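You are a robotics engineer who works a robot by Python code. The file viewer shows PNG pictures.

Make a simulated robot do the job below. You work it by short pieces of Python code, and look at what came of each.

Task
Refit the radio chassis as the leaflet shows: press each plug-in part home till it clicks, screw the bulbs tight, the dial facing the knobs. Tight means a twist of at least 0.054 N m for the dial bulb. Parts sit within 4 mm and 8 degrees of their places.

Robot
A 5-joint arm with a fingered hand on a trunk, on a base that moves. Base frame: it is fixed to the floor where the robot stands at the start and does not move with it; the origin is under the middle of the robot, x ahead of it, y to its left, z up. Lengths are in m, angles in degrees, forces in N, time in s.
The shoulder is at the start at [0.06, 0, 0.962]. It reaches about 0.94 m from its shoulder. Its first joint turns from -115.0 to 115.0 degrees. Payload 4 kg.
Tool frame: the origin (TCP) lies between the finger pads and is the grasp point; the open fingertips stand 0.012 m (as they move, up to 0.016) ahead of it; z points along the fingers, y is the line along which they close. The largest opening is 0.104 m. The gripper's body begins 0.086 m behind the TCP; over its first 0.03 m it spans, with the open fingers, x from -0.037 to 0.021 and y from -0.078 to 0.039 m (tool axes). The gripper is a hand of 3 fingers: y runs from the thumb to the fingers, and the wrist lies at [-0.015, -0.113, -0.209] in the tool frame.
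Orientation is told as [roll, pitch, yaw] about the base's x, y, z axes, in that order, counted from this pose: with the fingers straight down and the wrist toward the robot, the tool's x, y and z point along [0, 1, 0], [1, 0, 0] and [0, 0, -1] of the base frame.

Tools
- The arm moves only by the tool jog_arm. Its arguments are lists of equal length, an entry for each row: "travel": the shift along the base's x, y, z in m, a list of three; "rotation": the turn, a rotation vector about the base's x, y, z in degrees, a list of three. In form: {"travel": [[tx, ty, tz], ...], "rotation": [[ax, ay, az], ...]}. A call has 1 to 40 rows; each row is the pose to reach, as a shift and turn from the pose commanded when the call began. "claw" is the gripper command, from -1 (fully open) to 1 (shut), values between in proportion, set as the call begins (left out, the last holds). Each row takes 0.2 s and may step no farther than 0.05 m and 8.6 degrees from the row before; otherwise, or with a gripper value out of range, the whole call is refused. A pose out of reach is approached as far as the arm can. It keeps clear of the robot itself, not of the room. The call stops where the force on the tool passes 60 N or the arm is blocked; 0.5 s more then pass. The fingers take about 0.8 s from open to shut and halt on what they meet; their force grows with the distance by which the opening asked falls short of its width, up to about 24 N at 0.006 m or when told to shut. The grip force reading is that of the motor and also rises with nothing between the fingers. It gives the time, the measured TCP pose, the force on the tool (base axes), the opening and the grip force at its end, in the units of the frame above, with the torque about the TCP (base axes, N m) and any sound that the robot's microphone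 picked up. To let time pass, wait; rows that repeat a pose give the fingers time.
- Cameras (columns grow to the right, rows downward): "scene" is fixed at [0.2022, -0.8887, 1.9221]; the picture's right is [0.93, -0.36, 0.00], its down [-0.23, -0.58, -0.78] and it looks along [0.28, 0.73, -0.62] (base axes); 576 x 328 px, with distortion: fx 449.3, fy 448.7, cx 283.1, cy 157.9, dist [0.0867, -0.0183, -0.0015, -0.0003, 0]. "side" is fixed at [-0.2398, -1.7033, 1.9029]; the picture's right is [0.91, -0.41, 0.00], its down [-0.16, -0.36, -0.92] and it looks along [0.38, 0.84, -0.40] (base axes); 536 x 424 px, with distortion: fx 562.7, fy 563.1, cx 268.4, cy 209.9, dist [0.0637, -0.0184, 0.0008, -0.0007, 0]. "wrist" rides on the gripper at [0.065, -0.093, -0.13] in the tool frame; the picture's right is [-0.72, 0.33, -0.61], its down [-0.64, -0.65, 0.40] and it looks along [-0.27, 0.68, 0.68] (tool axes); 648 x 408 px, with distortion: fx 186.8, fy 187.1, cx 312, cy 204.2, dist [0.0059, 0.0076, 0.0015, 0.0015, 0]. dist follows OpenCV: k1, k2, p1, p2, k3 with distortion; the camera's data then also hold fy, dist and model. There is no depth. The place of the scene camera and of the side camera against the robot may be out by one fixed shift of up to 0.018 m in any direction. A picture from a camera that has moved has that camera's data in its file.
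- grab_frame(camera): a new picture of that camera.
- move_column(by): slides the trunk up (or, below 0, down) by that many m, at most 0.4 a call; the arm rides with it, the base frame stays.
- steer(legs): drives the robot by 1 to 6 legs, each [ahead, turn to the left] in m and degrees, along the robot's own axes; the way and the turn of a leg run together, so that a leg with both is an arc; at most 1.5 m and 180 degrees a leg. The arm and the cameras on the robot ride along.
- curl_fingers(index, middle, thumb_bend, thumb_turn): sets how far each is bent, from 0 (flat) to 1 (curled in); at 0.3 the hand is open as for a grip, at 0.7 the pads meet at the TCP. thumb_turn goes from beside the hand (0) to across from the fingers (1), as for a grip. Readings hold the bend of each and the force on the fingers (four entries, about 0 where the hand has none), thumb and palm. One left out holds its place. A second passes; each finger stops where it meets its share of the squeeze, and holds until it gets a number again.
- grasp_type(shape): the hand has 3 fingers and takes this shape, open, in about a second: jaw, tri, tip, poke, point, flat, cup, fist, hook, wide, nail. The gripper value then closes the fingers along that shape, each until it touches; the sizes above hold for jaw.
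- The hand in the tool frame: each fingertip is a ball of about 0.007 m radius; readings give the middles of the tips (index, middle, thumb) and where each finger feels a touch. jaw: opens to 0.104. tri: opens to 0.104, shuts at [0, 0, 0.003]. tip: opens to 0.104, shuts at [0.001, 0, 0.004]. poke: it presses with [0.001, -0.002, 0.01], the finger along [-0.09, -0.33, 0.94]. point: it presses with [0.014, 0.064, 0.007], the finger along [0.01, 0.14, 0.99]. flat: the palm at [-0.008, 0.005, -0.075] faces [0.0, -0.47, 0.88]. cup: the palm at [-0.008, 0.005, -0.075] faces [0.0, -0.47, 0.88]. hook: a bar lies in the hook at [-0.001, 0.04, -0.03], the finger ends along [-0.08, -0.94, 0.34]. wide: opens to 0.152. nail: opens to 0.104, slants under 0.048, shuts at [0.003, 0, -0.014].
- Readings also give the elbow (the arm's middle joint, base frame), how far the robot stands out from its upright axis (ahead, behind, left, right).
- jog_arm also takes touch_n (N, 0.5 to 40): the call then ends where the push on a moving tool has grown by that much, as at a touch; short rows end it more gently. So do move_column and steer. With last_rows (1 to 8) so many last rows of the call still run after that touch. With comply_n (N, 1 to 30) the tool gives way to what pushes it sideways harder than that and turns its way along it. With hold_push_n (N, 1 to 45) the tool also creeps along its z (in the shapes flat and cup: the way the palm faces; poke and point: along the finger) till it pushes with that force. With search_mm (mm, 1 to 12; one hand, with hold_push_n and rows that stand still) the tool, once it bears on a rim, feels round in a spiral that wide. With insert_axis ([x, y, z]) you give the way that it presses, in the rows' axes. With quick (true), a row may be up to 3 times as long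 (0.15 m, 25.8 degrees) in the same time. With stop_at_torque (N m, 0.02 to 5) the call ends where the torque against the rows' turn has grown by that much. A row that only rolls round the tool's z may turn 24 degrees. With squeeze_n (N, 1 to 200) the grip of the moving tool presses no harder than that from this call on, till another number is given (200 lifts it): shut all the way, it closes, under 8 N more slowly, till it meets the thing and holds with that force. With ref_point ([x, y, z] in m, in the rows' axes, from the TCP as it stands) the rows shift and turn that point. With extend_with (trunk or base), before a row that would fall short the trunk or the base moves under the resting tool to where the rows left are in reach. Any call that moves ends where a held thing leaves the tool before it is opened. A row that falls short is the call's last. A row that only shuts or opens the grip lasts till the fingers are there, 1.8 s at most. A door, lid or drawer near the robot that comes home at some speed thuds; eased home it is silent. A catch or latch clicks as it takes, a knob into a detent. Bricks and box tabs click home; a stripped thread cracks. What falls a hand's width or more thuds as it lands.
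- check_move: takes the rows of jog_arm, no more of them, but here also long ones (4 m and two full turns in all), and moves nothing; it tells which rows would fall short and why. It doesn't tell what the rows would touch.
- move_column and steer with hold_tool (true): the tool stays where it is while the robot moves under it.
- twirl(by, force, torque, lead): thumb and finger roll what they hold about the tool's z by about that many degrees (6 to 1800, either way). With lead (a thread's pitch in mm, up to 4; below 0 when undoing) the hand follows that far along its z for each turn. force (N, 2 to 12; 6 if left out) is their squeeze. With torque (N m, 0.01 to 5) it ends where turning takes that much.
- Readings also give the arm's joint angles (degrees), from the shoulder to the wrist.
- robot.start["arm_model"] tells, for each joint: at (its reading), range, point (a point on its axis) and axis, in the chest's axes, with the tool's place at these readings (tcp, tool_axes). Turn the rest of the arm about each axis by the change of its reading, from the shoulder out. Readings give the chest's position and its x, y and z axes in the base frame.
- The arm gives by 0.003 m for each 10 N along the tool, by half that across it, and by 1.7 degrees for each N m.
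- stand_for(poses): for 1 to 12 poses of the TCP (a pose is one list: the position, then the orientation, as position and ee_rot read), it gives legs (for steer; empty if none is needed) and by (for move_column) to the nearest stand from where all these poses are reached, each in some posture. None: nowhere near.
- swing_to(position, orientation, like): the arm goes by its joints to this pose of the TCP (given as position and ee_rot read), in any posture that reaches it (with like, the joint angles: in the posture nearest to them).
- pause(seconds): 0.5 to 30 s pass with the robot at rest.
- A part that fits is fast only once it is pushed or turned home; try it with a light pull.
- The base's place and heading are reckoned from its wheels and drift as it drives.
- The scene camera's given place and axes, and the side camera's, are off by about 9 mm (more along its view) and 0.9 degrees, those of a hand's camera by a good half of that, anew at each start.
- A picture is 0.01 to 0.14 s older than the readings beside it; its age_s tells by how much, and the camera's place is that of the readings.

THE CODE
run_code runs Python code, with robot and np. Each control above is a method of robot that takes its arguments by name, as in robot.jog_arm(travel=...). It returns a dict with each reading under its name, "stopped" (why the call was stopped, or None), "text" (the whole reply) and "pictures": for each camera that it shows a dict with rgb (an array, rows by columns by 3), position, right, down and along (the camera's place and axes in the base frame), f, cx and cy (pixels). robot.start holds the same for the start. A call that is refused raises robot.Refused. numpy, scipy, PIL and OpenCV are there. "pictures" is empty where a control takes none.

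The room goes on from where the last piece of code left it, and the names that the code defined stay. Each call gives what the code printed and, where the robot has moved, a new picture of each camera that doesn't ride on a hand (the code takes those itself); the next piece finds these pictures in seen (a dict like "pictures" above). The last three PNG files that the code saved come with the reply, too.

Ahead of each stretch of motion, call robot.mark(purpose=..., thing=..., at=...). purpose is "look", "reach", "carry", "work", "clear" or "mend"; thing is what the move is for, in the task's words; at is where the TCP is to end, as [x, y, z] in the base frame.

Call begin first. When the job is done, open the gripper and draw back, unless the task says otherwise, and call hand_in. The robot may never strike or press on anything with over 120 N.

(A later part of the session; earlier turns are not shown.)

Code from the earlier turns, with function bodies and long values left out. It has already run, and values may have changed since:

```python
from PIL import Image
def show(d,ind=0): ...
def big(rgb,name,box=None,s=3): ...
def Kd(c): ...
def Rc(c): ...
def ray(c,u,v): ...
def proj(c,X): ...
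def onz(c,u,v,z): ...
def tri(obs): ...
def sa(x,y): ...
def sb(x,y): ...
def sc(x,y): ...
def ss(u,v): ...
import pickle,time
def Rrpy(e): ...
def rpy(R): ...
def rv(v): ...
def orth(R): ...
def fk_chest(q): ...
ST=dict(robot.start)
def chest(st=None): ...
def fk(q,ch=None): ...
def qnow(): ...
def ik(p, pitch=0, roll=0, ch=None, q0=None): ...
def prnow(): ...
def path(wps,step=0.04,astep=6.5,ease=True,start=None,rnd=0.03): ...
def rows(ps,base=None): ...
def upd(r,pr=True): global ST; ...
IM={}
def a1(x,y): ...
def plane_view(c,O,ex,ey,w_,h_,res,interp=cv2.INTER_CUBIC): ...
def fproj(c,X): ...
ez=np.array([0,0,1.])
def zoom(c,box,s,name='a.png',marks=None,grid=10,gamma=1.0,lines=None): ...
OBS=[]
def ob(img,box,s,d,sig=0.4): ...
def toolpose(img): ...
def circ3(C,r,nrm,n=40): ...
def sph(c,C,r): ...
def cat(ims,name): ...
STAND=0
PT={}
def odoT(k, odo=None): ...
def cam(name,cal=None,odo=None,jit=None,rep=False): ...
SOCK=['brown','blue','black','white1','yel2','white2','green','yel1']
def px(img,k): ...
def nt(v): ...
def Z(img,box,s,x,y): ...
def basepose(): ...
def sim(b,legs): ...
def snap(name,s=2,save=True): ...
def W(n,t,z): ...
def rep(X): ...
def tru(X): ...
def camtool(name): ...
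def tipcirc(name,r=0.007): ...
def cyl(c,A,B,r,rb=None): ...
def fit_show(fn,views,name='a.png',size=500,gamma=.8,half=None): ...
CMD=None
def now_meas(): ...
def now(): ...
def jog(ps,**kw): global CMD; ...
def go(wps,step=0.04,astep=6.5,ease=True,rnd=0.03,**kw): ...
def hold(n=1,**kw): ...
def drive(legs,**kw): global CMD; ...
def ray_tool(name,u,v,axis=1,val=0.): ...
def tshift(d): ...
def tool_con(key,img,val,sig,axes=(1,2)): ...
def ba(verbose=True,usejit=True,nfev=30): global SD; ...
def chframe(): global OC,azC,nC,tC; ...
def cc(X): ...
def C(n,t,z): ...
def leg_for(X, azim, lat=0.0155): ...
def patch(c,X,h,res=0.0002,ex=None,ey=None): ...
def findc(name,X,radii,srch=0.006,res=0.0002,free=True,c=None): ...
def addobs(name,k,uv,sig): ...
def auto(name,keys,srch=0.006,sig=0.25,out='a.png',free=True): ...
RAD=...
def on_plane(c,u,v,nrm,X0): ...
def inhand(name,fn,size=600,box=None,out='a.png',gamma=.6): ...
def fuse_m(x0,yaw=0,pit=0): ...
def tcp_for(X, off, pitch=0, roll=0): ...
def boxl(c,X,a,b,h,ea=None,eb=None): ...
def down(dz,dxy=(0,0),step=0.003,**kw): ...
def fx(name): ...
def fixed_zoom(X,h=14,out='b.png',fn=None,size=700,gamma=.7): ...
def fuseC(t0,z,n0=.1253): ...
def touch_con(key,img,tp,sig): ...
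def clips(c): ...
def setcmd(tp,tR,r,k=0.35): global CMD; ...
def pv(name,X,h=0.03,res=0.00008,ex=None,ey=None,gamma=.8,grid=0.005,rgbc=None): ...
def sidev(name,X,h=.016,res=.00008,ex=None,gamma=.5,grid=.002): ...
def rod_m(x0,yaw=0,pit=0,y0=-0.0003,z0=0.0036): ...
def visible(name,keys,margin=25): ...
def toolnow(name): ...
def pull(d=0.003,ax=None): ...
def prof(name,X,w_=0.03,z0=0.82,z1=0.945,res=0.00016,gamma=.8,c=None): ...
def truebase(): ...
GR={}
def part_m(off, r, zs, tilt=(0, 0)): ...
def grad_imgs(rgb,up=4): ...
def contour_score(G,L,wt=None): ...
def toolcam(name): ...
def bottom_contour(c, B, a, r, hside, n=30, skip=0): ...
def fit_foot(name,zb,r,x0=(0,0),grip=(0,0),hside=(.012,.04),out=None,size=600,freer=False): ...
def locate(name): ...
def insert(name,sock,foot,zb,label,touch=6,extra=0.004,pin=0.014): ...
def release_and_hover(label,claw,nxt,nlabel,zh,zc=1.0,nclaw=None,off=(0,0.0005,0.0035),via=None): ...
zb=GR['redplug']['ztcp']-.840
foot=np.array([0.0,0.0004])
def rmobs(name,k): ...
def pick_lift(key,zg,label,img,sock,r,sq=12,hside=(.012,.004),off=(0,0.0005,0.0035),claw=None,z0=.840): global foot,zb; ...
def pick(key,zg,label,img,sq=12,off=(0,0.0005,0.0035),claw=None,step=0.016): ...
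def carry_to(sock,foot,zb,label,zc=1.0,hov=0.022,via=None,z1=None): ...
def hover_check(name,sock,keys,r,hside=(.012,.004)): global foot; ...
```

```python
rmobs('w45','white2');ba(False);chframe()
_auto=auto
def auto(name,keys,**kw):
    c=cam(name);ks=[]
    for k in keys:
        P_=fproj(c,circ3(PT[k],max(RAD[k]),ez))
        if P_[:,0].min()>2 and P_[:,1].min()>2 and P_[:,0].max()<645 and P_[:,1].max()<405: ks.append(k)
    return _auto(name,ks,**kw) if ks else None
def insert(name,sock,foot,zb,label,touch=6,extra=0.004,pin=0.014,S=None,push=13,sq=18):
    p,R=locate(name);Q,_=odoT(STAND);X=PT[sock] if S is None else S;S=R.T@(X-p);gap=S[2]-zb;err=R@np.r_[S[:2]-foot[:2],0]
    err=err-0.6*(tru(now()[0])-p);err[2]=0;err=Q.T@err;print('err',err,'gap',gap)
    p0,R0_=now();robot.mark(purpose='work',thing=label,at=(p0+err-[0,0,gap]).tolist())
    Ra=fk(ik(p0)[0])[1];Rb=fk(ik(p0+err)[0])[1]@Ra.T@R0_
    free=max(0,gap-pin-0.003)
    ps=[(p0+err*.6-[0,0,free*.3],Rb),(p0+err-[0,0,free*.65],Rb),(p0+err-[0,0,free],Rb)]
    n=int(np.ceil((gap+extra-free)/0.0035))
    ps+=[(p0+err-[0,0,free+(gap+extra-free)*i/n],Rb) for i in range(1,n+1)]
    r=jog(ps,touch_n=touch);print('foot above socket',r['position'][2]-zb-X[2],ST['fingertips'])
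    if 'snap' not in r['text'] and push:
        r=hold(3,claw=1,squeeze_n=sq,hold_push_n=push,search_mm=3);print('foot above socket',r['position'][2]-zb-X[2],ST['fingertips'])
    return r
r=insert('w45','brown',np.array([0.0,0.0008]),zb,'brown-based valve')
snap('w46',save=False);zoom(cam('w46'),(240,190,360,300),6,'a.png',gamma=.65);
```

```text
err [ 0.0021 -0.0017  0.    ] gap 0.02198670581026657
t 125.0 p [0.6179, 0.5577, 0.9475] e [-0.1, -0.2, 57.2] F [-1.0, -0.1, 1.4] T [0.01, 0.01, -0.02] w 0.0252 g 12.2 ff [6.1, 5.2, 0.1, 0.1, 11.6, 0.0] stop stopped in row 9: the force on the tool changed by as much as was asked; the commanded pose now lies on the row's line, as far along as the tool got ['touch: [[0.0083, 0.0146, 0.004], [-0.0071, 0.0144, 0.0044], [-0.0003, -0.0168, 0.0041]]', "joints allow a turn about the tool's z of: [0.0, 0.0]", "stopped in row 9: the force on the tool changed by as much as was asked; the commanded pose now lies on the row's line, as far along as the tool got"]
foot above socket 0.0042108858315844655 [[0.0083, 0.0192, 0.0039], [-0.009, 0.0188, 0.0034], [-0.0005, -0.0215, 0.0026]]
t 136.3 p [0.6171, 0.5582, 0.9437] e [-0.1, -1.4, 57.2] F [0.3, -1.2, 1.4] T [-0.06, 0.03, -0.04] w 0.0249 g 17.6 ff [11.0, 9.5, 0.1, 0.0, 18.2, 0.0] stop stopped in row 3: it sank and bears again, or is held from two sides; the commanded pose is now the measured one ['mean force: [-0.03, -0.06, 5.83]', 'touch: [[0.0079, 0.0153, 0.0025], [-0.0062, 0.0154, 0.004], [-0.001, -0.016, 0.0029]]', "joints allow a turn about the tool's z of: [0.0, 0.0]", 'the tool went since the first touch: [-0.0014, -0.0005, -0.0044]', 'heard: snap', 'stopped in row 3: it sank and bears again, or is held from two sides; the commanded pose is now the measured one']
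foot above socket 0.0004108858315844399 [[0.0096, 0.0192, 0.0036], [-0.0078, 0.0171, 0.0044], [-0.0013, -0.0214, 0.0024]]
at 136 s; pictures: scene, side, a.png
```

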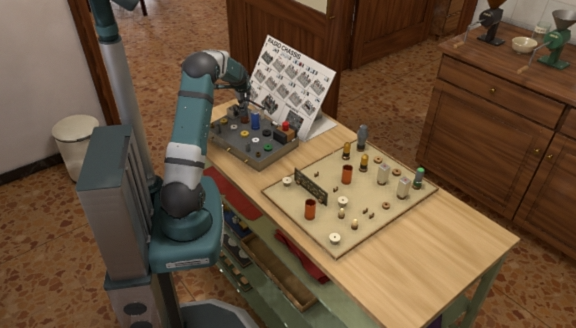

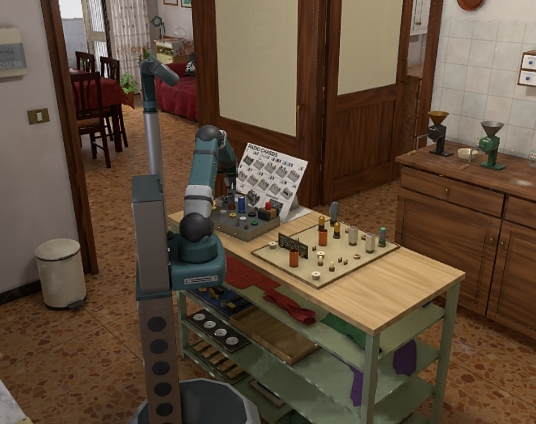

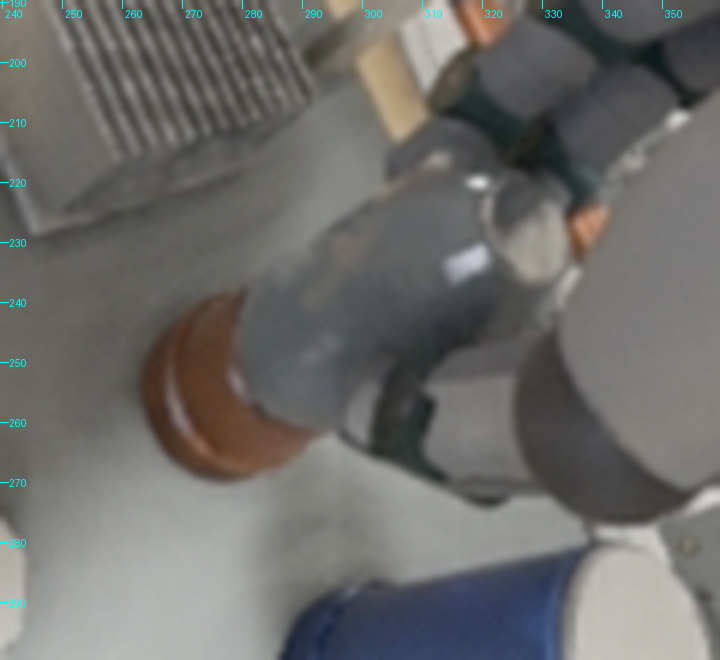

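```python
def insert(name,sock,foot,zb,label,S=None,push=16,sq=19,mouth=0.006,deep=0.008):
    p,R=locate(name);Q,_=odoT(STAND);X=PT[sock] if S is None else S;S=R.T@(X-p);gap=S[2]-zb;err=R@np.r_[S[:2]-foot[:2],0]
    err=err-0.6*(tru(now()[0])-p);err[2]=0;err=Q.T@err;print('err',err,'gap',gap)
    p0,R0_=now();robot.mark(purpose='work',thing=label,at=(p0+err-[0,0,gap]).tolist())
    Ra=fk(ik(p0)[0])[1];Rb=fk(ik(p0+err)[0])[1]@Ra.T@R0_
    free=max(0,gap-0.016);D=gap-mouth
    ps=[(p0+err*.7-[0,0,free*.4],Rb),(p0+err-[0,0,free],Rb)]
    n=int(np.ceil((D-free)/0.0035));ps+=[(p0+err-[0,0,free+(D-free)*i/n],Rb) for i in range(1,n+1)]
    r=jog(ps,touch_n=5,claw=1,squeeze_n=sq);print('foot above socket',r['position'][2]-zb-X[2])
    if r['stopped'] is None:
        r=down(mouth+deep,step=0.003,touch_n=push);print('foot above socket',r['position'][2]-zb-X[2],ST['fingertips'])
    return r
def pull(d=0.003,ax=None):
    global CMD
    ax=ez if ax is None else ax;pm,_=now_meas();p,R=now();e=p+ax*max(0,(pm-p)@ax)+ax*d
    r=jog([(p+(e-p)*.6,R),(e,R),(e,R),(e,R)]);print('pull: moved',(np.array(r['position'])-pm)@ax,'force',np.array(r['mean force'])@ax);return r
r=pull(0.003)
assert r['mean force'][2]<-1.2
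release_and_hover('brown-based valve',-0.05,'tubeK','black-based valve',0.965,zc=1.01,via=[W(.85,.12,0)])
time.sleep(.4);snap('w47',save=False)
auto('w47',['tubeK','y1','if1','eye'],srch=.003,out='b.png');big(IM['w47']['rgb'],'a.png',None,2)
```

```text
t 137.3 p [0.6174, 0.558, 0.9441] e [-0.2, -1.3, 57.2] F [0.1, -0.8, -3.5] T [-0.05, 0.0, 0.03] w 0.0245 g 18.0 ff [11.0, 8.1, 0.0, 0.1, 17.4, 0.1] stop None ['mean force: [0.51, -0.82, -3.17]', 'touch: [[0.0077, 0.015, 0.0029], [-0.0055, 0.015, 0.0045], [0.0001, -0.0161, 0.0028]]', "joints allow a turn about the tool's z of: [0.0, 0.0]"]
pull: moved 0.00040000000000006697 force -3.17
t 138.7 p [0.6164, 0.5578, 0.946] e [-0.2, -1.5, 57.3] F [-0.4, -0.7, 0.8] T [0.01, 0.01, 0.01] w 0.0543 g 0.1 ff [0.1, 0.1, 0.0, 0.0, 0.0, 0.0] stop None ['mean force: [0.03, -0.41, -1.45]', "joints allow a turn about the tool's z of: [0.0, 0.0]"]
t 142.3 p [0.9955, 0.2691, 0.967] e [0.1, 0.0, 19.4] F [-0.9, -0.9, 0.3] T [0.01, -0.02, 0.02] w 0.0543 g 0.0 ff [0.0, 0.0, 0.0, 0.0, 0.0, 0.0] stop None ["joints allow a turn about the tool's z of: [0.0, 0.0]"]
tubeK d(mm) [-1.  -1.3] r [6.4] [300.6 244.8]
y1 d(mm) [-1.8 -3.2] r [5.8] [242.2 328. ]
eye d(mm) [-1.5  0.5] r [9.7] [417.2 362.8]
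at 142 s; pictures: scene, side, b.png, a.png
```

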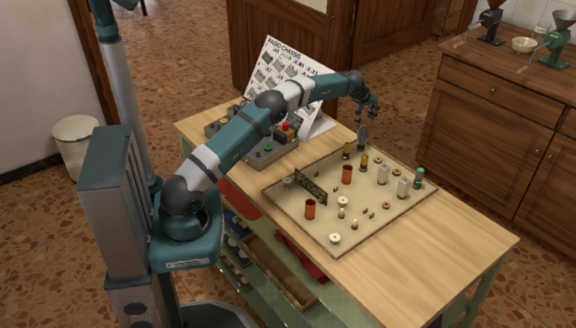

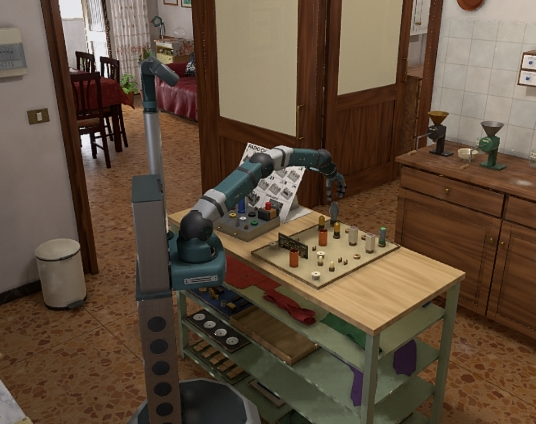

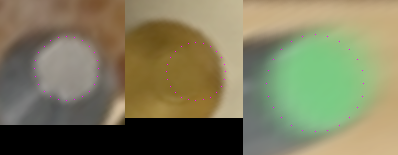

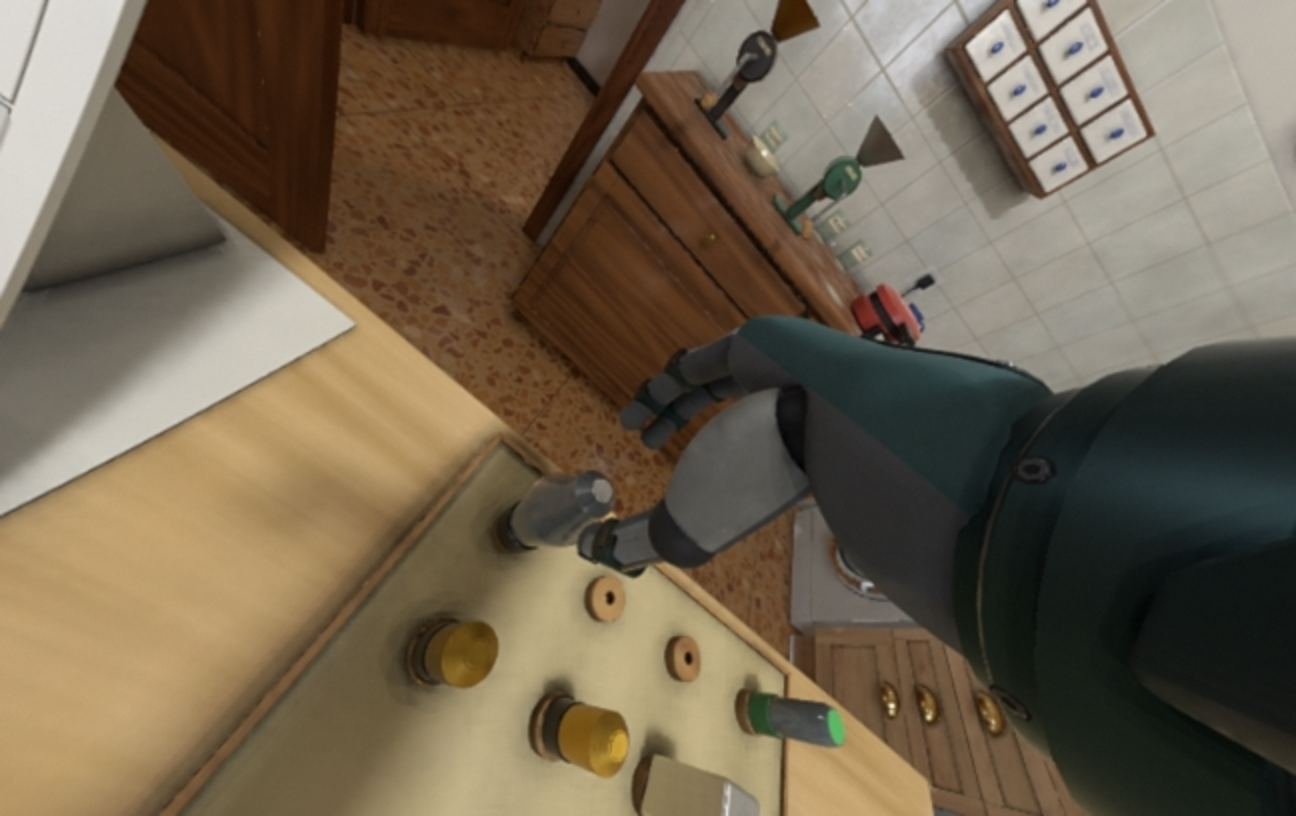

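```python
rmobs('w47','y1');ba();chframe();print(nt(PT['tubeK']))
pick_lift('tubeK',0.906,'black-based valve','w47','black',.016,hside=(.018,.004))
```

```text
cost 90.2 727 330 wrist [-0.0028  0.001  -0.0109 -0.0711 -0.2527  0.169 ] [0.0007 0.0007 0.001  0.087  0.0731 0.0682]
odo [-0.0062  0.0029  0.4269] [0.0008 0.0009 0.0923]
[ 1.0248 -0.0215  0.9448]
corr [ 0.0009 -0.0013  0.    ]
t 144.0 p [0.9952, 0.2697, 0.9099] e [0.1, 0.0, 19.4] F [-0.8, 0.0, -0.6] T [-0.01, 0.02, 0.02] w 0.0543 g 0.0 ff [0.0, 0.0, 0.1, 0.0, 0.0, 0.1] stop None ["joints allow a turn about the tool's z of: [0.0, 0.0]"]
t 145.3 p [0.9951, 0.2697, 0.9104] e [0.1, 0.0, 19.4] F [-0.5, 0.7, 0.4] T [0.01, 0.01, 0.01] w 0.0351 g 8.1 ff [1.4, 2.5, 0.0, 0.0, 4.2, 0.0] stop None ['mean force: [0.1, -0.04, 0.2]', 'touch: [[0.0066, 0.018, 0.0047], [-0.0067, 0.0185, 0.0049], [0.0004, -0.0209, 0.0038]]', "joints allow a turn about the tool's z of: [0.0, 0.0]"]
[[0.0094, 0.0226, 0.0041], [-0.0095, 0.0238, 0.0038], [0.0003, -0.0269, 0.0027]]
{'top': array([-0.    , -0.0007, -0.0348]), 'ztcp': np.float64(0.9099923413096345)}
t 146.8 p [0.9949, 0.2682, 0.9388] e [0.0, 0.0, 19.4] F [0.5, 0.5, -0.6] T [0.0, -0.02, -0.02] w 0.0322 g 11.9 ff [3.6, 5.3, 0.0, 0.0, 9.3, 0.0] stop None ['touch: [[0.0067, 0.018, 0.004], [-0.0075, 0.0191, 0.0048], [-0.0005, -0.0198, 0.004]]', "joints allow a turn about the tool's z of: [0.0, 0.0]"]
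foot [-0.0013 -0.0014  0.0159] [-0.001  -0.0002  0.0162]
at 147 s; pictures: scene, side, a.png
```

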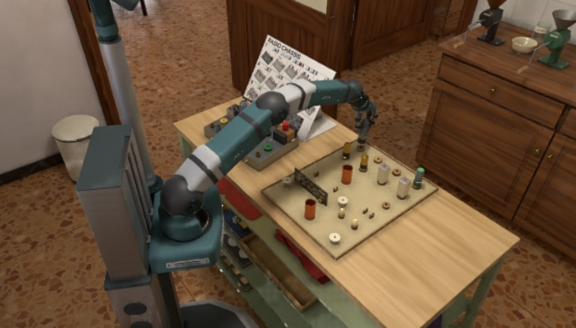

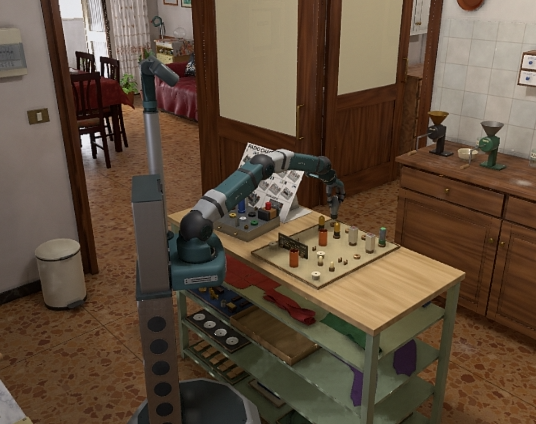

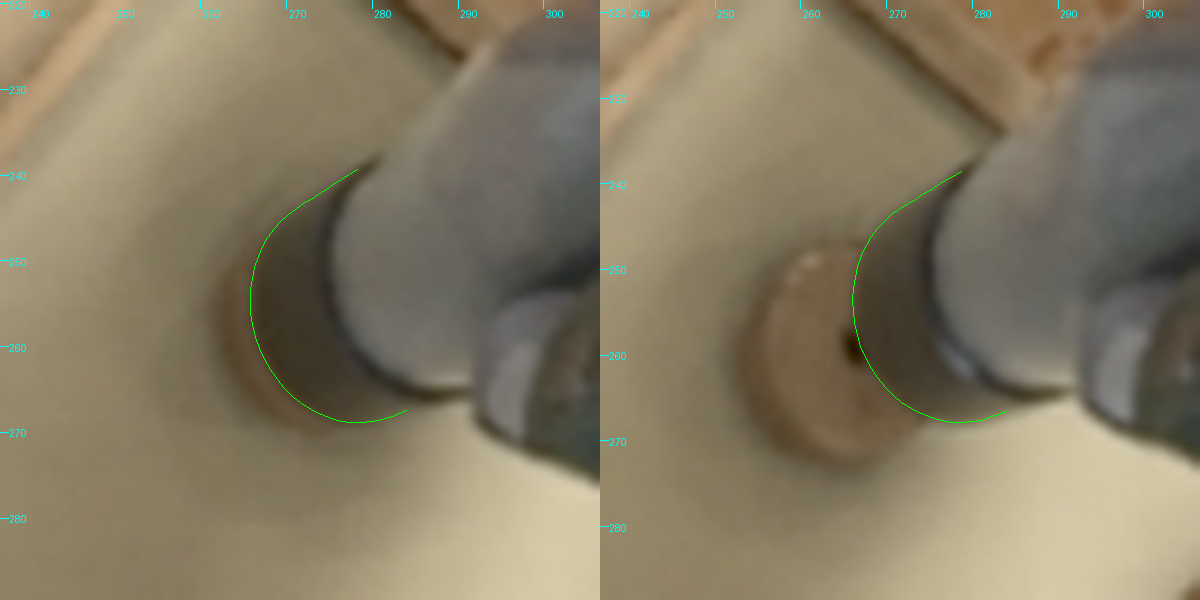

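```python
carry_to('black',foot,zb,'black-based valve',zc=1.04,z1=1.015,via=[W(.90,.02,0)])
x=hover_check('w48','black',['yel1','white1','yel2','white2','green'],.016,(.018,.004))
```

```text
t 150.3 p [0.6689, 0.446, 0.9728] e [0.0, 0.2, 47.1] F [-0.2, 0.5, -0.3] T [0.0, -0.01, 0.01] w 0.0317 g 11.9 ff [4.4, 5.8, 0.0, 0.0, 10.4, 0.1] stop None ['touch: [[0.0067, 0.0175, 0.005], [-0.0081, 0.0184, 0.0055], [-0.0006, -0.0196, 0.0035]]', "joints allow a turn about the tool's z of: [0.0, 0.0]"]
yel1 d(mm) [-1.8 -1.3] r [ 4.  15.5] [130.9 150.4]
white1 d(mm) [-1.5 -1.6] r [ 4. 14.] [163.2 200.3]
yel2 d(mm) [-1.6 -1.5] r [ 4.  15.4] [194.9 250.4]
white2 d(mm) [-1.6 -1.6] r [ 4.1 13.5] [226.5 301. ]
green d(mm) [-1.2 -2. ] r [ 3.9 16.9] [262.9 351.1]
foot [0.0004 0.0009 0.0161] socket [-0.0025 -0.0006  0.0918] cmd-meas [-0.0013 -0.0005 -0.0001]
at 150 s; pictures: scene, side, b.png, a.png
```

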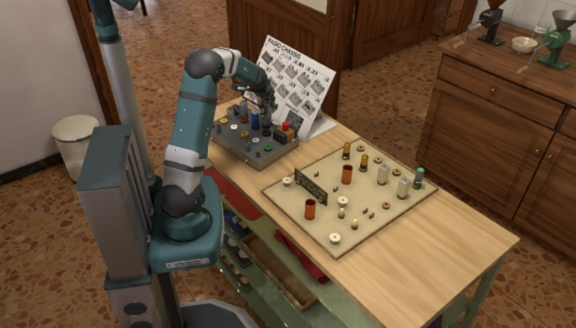

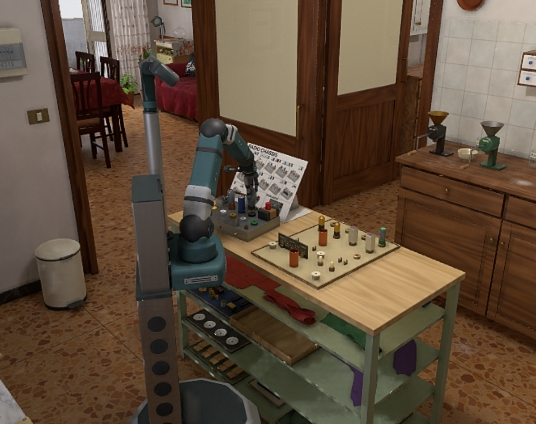

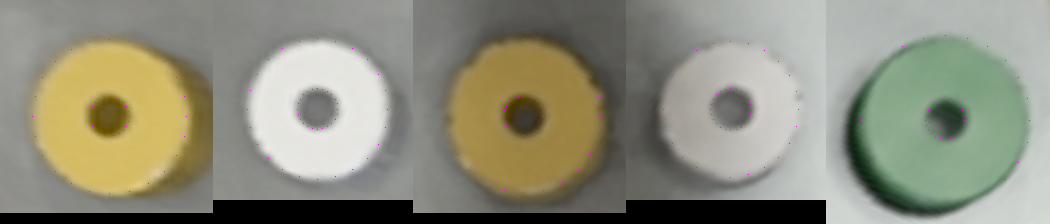

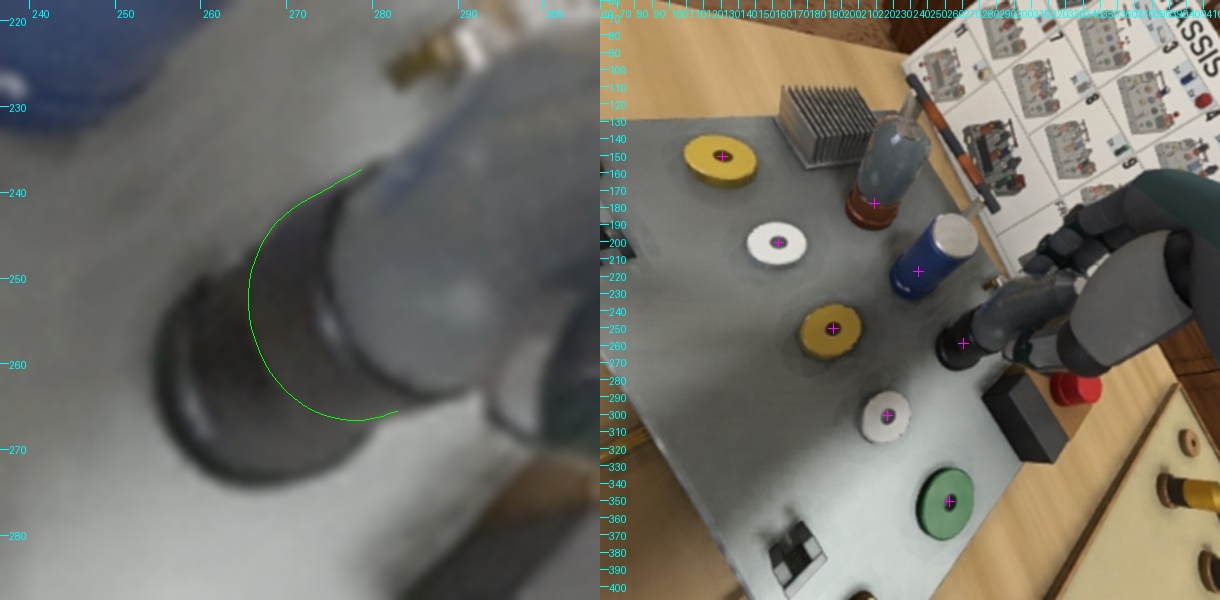

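```python
def insert(name,sock,foot,zb,label,S=None,push=16,sq=19,mouth=0.006,deep=0.008):
    p,R=locate(name);Q,_=odoT(STAND);X=PT[sock] if S is None else S;S=R.T@(X-p);gap=S[2]-zb;err=R@np.r_[S[:2]-foot[:2],0]
    err=err-0.6*(tru(now()[0])-p);err[2]=0;err=Q.T@err;print('err',err,'gap',gap)
    p0,R0_=now();robot.mark(purpose='work',thing=label,at=(p0+err-[0,0,gap]).tolist())
    Ra=fk(ik(p0)[0])[1];Rb=fk(ik(p0+err)[0])[1]@Ra.T@R0_
    free=max(0,gap-0.016);D=gap-mouth
    ps=[(p0+err*.7-[0,0,free*.4],Rb),(p0+err-[0,0,free],Rb)]
    n=int(np.ceil((D-free)/0.0035));ps+=[(p0+err-[0,0,free+(D-free)*i/n],Rb) for i in range(1,n+1)]
    r=jog(ps,touch_n=5);print('foot above socket',r['position'][2]-zb-X[2])
    if r['stopped'] is None:
        r=down(mouth+deep,step=0.0028,touch_n=push,claw=1,squeeze_n=sq);print('foot above socket',r['position'][2]-zb-X[2],ST['fingertips'])
    return r
r=insert('w48','black',np.array([0.0,0.0006]),zb,'black-based valve',sq=17)
snap('w49',save=False);zoom(cam('w49'),(240,190,360,300),6,'a.png',gamma=.65);
```

```text
err [ 0.0006 -0.0018  0.    ] gap 0.021759824063804528
t 151.7 p [0.6697, 0.4429, 0.9583] e [-0.1, 0.0, 47.0] F [0.2, 0.8, 3.3] T [-0.05, -0.01, -0.01] w 0.0317 g 12.5 ff [4.8, 6.4, 0.1, 0.0, 11.5, 0.0] stop None ['touch: [[0.0072, 0.0177, 0.0048], [-0.008, 0.0189, 0.0049], [-0.0007, -0.0206, 0.0039]]', "joints allow a turn about the tool's z of: [0.0, 0.0]"]
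foot above socket 0.007033326508187665
t 153.2 p [0.6703, 0.4437, 0.9517] e [-0.2, -0.4, 47.1] F [-1.3, 1.1, 13.9] T [0.0, -0.03, 0.01] w 0.0326 g 17.1 ff [8.7, 10.2, 0.1, 0.0, 18.3, 0.0] stop None ['touch: [[0.0067, 0.0182, 0.0043], [-0.0077, 0.0204, 0.0072], [0.0, -0.0204, 0.0041]]', "joints allow a turn about the tool's z of: [0.0, 0.0]", 'heard: snap']
foot above socket 0.00043332650818761476 [[0.0081, 0.0217, 0.0041], [-0.0088, 0.0225, 0.0043], [-0.0007, -0.0251, 0.0028]]
at 153 s; pictures: scene, side, a.png
```

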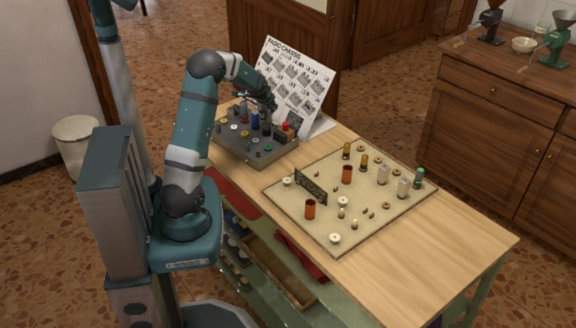

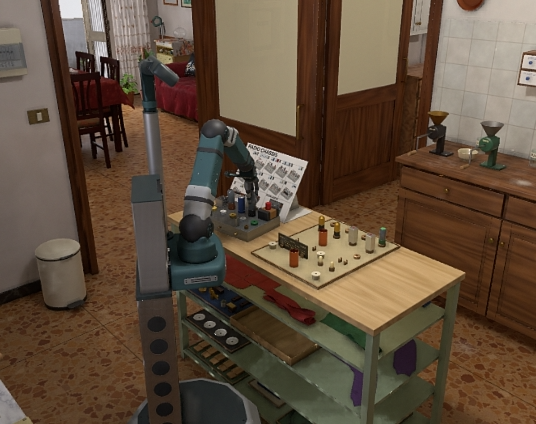

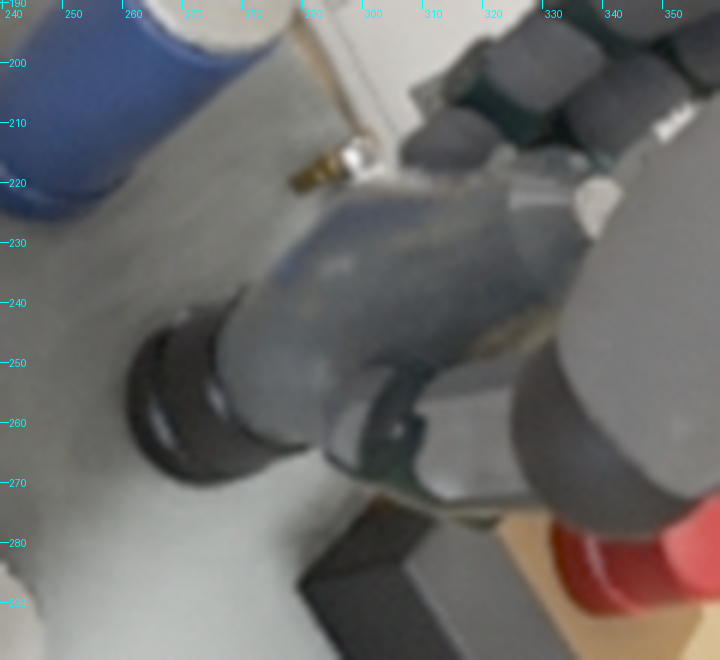

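```python
r=pull(0.003)
assert r['mean force'][2]<-1.2
release_and_hover('black-based valve',0.0,'y1','yellow valve',0.93,zc=1.02,via=[W(.85,.10,0)])
time.sleep(.4);snap('w50',save=False)
RAD['y1']=RAD['y2']=(.0058,)
auto('w50',['if1','eye','if2','sh1'],srch=.003,out='b.png')
c=toolcam('w39');i1=zoom(c,(295,150,405,260),7,None,gamma=.6)
cat([i1,Image.fromarray(IM['w50']['rgb']).resize((972,612))],'a.png')
for nm,uv in dict(DIP=(321.5,211),PIP=(340,195)).items():
    o,r_=ray(c,*uv);print(nm,[(o+r_*d).round(4) for d in(.165,.175,.185)])
```

```text
t 154.2 p [0.6689, 0.4426, 0.9539] e [-0.1, 0.1, 47.1] F [0.4, 1.1, -4.9] T [0.04, 0.0, 0.05] w 0.0322 g 17.0 ff [7.2, 7.4, 0.1, 0.0, 12.4, 0.1] stop None ['mean force: [-0.04, 1.89, -4.74]', 'touch: [[0.0073, 0.0184, 0.0062], [-0.0078, 0.0193, 0.0055], [-0.0002, -0.0202, 0.0039]]', "joints allow a turn about the tool's z of: [0.0, 0.0]"]
pull: moved 0.0021999999999999797 force -4.74
t 156.2 p [0.6687, 0.4427, 0.9539] e [0.0, 0.1, 47.1] F [-0.1, -0.7, -0.7] T [-0.01, -0.01, -0.04] w 0.0511 g 0.0 ff [0.0, 0.0, 0.0, 0.1, 0.0, 0.0] stop None ['mean force: [0.19, 0.47, -1.29]', "joints allow a turn about the tool's z of: [0.0, 0.0]"]
t 159.0 p [0.9193, 0.2451, 0.9336] e [0.0, -0.1, 19.7] F [-0.3, 0.3, 0.5] T [-0.02, -0.04, 0.02] w 0.0513 g 0.0 ff [0.1, 0.1, 0.0, 0.0, 0.0, 0.1] stop None ["joints allow a turn about the tool's z of: [0.0, 0.0]"]
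if1 d(mm) [-2.  1.] r [3.5] [400.5 334.3]
eye d(mm) [-2.3  0.8] r [10.3] [435.6 309.1]
if2 d(mm) [-1.9  1.3] r [3.8] [441.2 369.5]
DIP [array([ 0.0153,  0.0086, -0.026 ]), array([ 0.0121,  0.0153, -0.0193]), array([ 0.0088,  0.0221, -0.0127])]
PIP [array([ 0.0132,  0.0218, -0.0426]), array([ 0.0098,  0.0293, -0.037 ]), array([ 0.0064,  0.0369, -0.0313])]
at 159 s; pictures: scene, side, b.png, a.png
```

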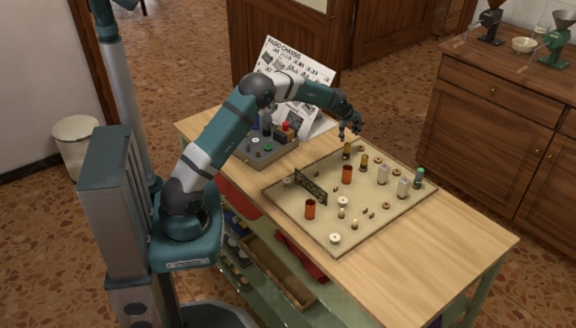

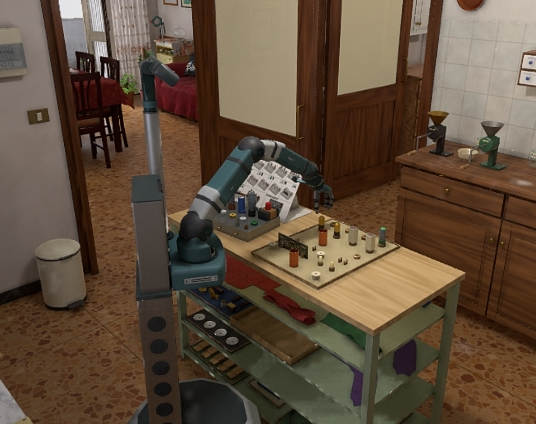

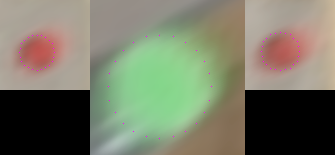

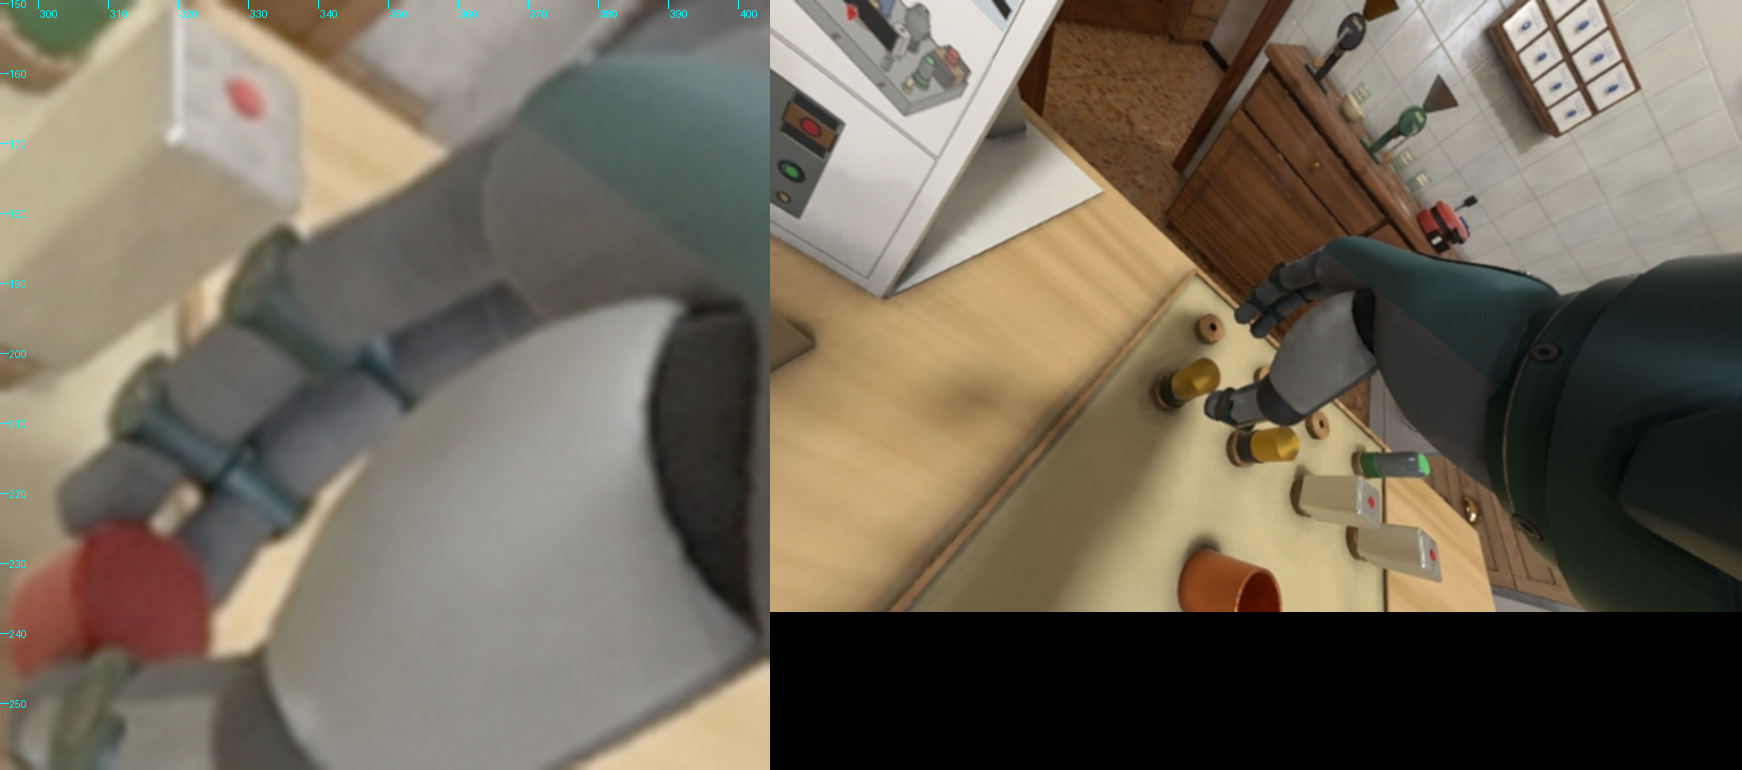

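```python
ba(False);chframe()
PT['y1']=onz(*px('w44','y1'),.9035);PT['y2']=onz(*px('w34','y2'),.9035);print(nt(PT['y1']),nt(PT['y2']))
pick_lift('y1',0.884,'yellow valve','w50','yel1',.013,hside=(.018,.004),claw=0.2)
```

```text
[ 0.9461 -0.0227  0.9035] [ 0.9456 -0.1127  0.9035]
corr [ 0.0005 -0.0012  0.0003]
t 160.5 p [0.919, 0.2437, 0.8877] e [0.0, -0.1, 19.7] F [0.0, 0.3, 0.4] T [0.02, 0.01, 0.04] w 0.0386 g 0.1 ff [0.0, 0.1, 0.0, 0.0, 0.0, 0.1] stop None ["joints allow a turn about the tool's z of: [0.0, 0.0]"]
t 162.0 p [0.9191, 0.244, 0.8874] e [0.0, -0.1, 19.7] F [-0.4, -0.1, 0.0] T [-0.02, 0.03, 0.01] w 0.0177 g 11.0 ff [6.8, 4.8, 0.1, 0.1, 11.4, 0.0] stop None ['mean force: [-0.03, -0.03, 0.27]', 'touch: [[0.0074, 0.0118, 0.0051], [-0.0062, 0.0126, 0.0043], [0.0003, -0.0113, 0.0031]]', "joints allow a turn about the tool's z of: [0.0, 0.0]"]
[[0.0096, 0.0157, 0.0038], [-0.0083, 0.0161, 0.0033], [-0.0004, -0.0176, 0.0029]]
{'top': array([ 0.0006,  0.0005, -0.0165]), 'ztcp': np.float64(0.8870479733882364)}
t 163.2 p [0.9192, 0.2456, 0.9171] e [0.0, -0.1, 19.7] F [0.2, 0.7, -0.9] T [0.04, 0.01, 0.02] w 0.0177 g 12.0 ff [6.5, 4.1, 0.0, 0.1, 11.3, 0.0] stop None ['touch: [[0.0074, 0.0115, 0.004], [-0.0062, 0.011, 0.004], [0.0003, -0.0118, 0.0032]]', "joints allow a turn about the tool's z of: [0.0, 0.0]"]
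foot [-0.0006 -0.0024  0.0131] [-0.0008  0.0007  0.013 ]
at 163 s; pictures: scene, side, a.png
```

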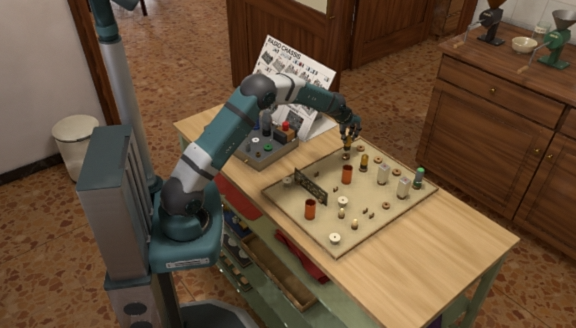

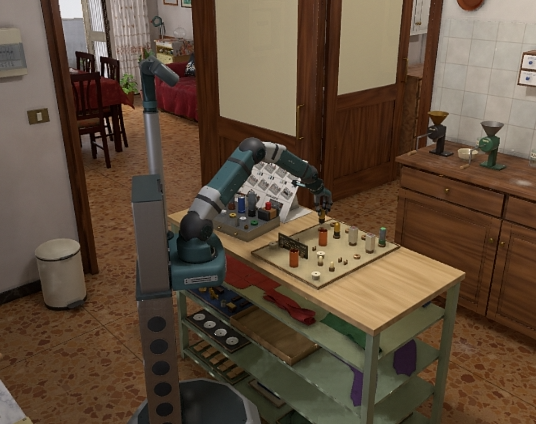

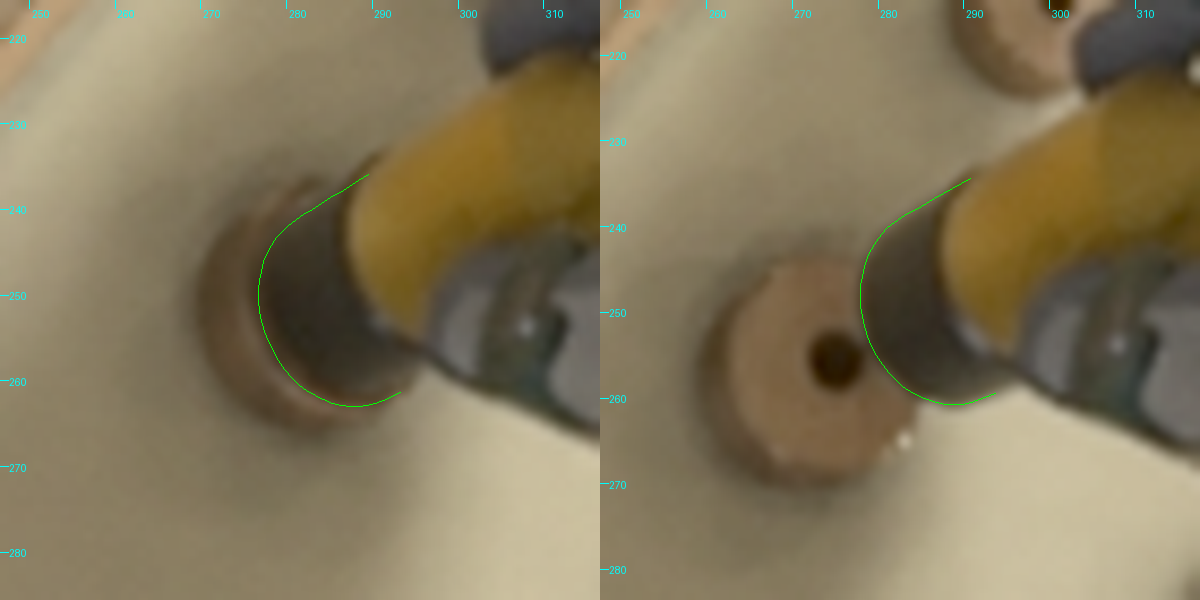

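```python
carry_to('yel1',foot,zb,'yellow valve',zc=1.008,z1=0.985,via=[W(.70,.14,0)])
x=hover_check('w51','yel1',['bh1','white1','yel2'],.013,(.018,.004))
```

```text
t 167.3 p [0.5341, 0.5801, 0.9517] e [-0.1, -0.1, 64.4] F [0.6, -0.1, 0.0] T [0.01, 0.0, 0.01] w 0.018 g 11.6 ff [8.7, 5.1, 0.0, 0.1, 12.3, 0.0] stop None ['touch: [[0.006, 0.0129, 0.004], [-0.0072, 0.0123, 0.0039], [0.0001, -0.0113, 0.003]]', "joints allow a turn about the tool's z of: [0.0, 0.0]"]
bh1 d(mm) [-0.1  0.1] r [4.6 9. ] [234.9 257.5]
white1 d(mm) [ 0.5 -0.3] r [ 3.8 14. ] [295.5 306.4]
yel2 d(mm) [ 0.8 -0.5] r [ 3.9 15.6] [314.9 368.3]
foot [-0.0012  0.0012  0.0129] socket [-0.0013  0.0011  0.0696] cmd-meas [-0.0006  0.0004  0.0002]
at 167 s; pictures: scene, side, b.png, a.png
```

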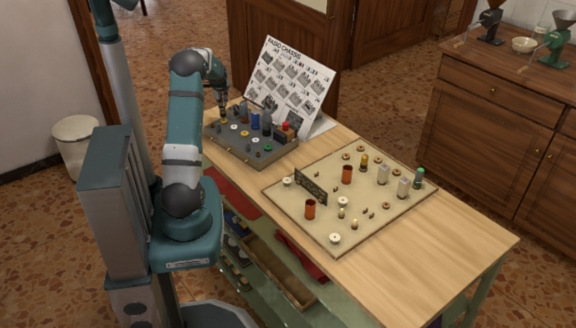

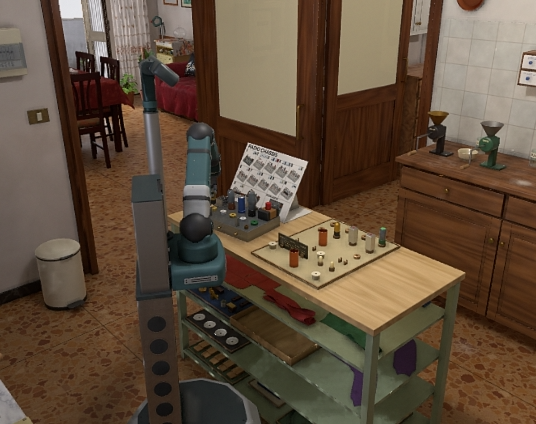

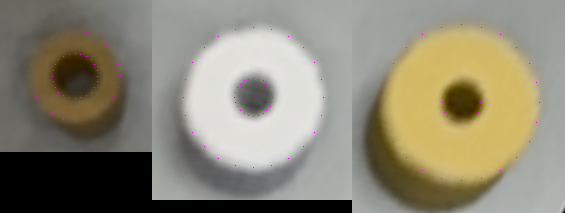

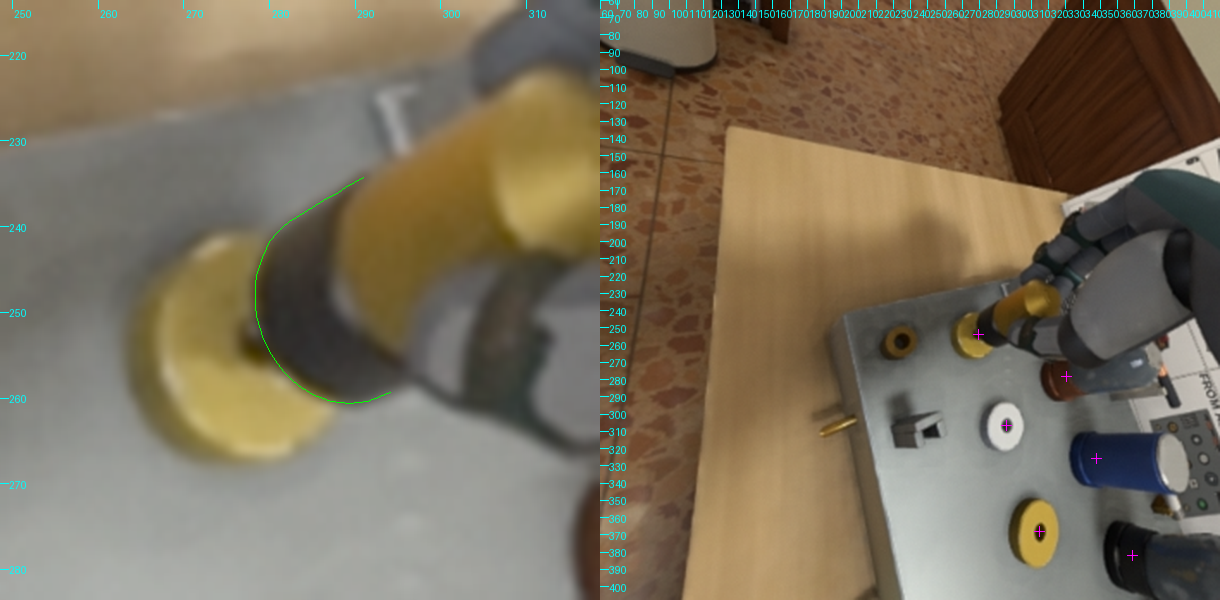

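```python
r=insert('w51','yel1',x,zb,'yellow valve')
assert 'snap' in r['text']
r=pull(0.002)
assert r['mean force'][2]<-1.2
release_and_hover('yellow valve',0.25,'y2','yellow valve',0.93,zc=0.995,via=[W(.68,.14,0)])
time.sleep(.4);snap('w52',save=False)
auto('w52',['if1','eye','if2','sh1'],srch=.003,out='b.png');ba(False);chframe()
pick_lift('y2',0.884,'yellow valve','w52','yel2',.013,hside=(.018,.004))
```

```text
err [-0.0003 -0.0002  0.    ] gap 0.022576979655770546
t 168.6 p [0.5338, 0.5798, 0.9359] e [-0.1, -0.2, 64.4] F [-0.8, 0.3, 2.9] T [0.03, -0.02, -0.01] w 0.0182 g 11.9 ff [9.2, 5.5, 0.0, 0.1, 12.5, 0.0] stop None ['touch: [[0.006, 0.0114, 0.0043], [-0.0071, 0.0107, 0.0033], [0.0002, -0.012, 0.0032]]', "joints allow a turn about the tool's z of: [0.0, 0.0]"]
foot above socket 0.007509059004115248
t 169.9 p [0.5349, 0.5795, 0.9279] e [0.1, -0.6, 64.3] F [1.0, -2.4, 15.3] T [0.02, -0.02, 0.0] w 0.0175 g 19.0 ff [11.3, 10.9, 0.0, 0.0, 21.3, 0.0] stop None ['touch: [[0.0075, 0.0117, 0.0036], [-0.0074, 0.012, 0.0052], [-0.0011, -0.0119, 0.0038]]', "joints allow a turn about the tool's z of: [0.0, 0.0]", 'heard: snap']
foot above socket -0.0004909409958847588 [[0.0083, 0.0144, 0.0043], [-0.0089, 0.0154, 0.0035], [-0.002, -0.0166, 0.003]]
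t 170.8 p [0.5336, 0.5799, 0.9287] e [0.1, -0.2, 64.3] F [3.1, 0.8, -0.3] T [0.05, -0.04, -0.03] w 0.0168 g 19.3 ff [11.0, 9.9, 0.0, 0.1, 17.4, 0.0] stop None ['mean force: [1.9, 0.7, -0.54]', 'touch: [[0.0073, 0.0117, 0.0037], [-0.0066, 0.0129, 0.0051], [-0.001, -0.0115, 0.003]]', "joints allow a turn about the tool's z of: [0.0, 0.0]"]
pull: moved 0.0008000000000000229 force -0.54
Traceback (most recent call last):
  File "code86", line 5, in <module>
    assert r['mean force'][2]<-1.2
           ^^^^^^^^^^^^^^^^^^^^^^^
AssertionError
at 171 s; pictures: scene, side
```

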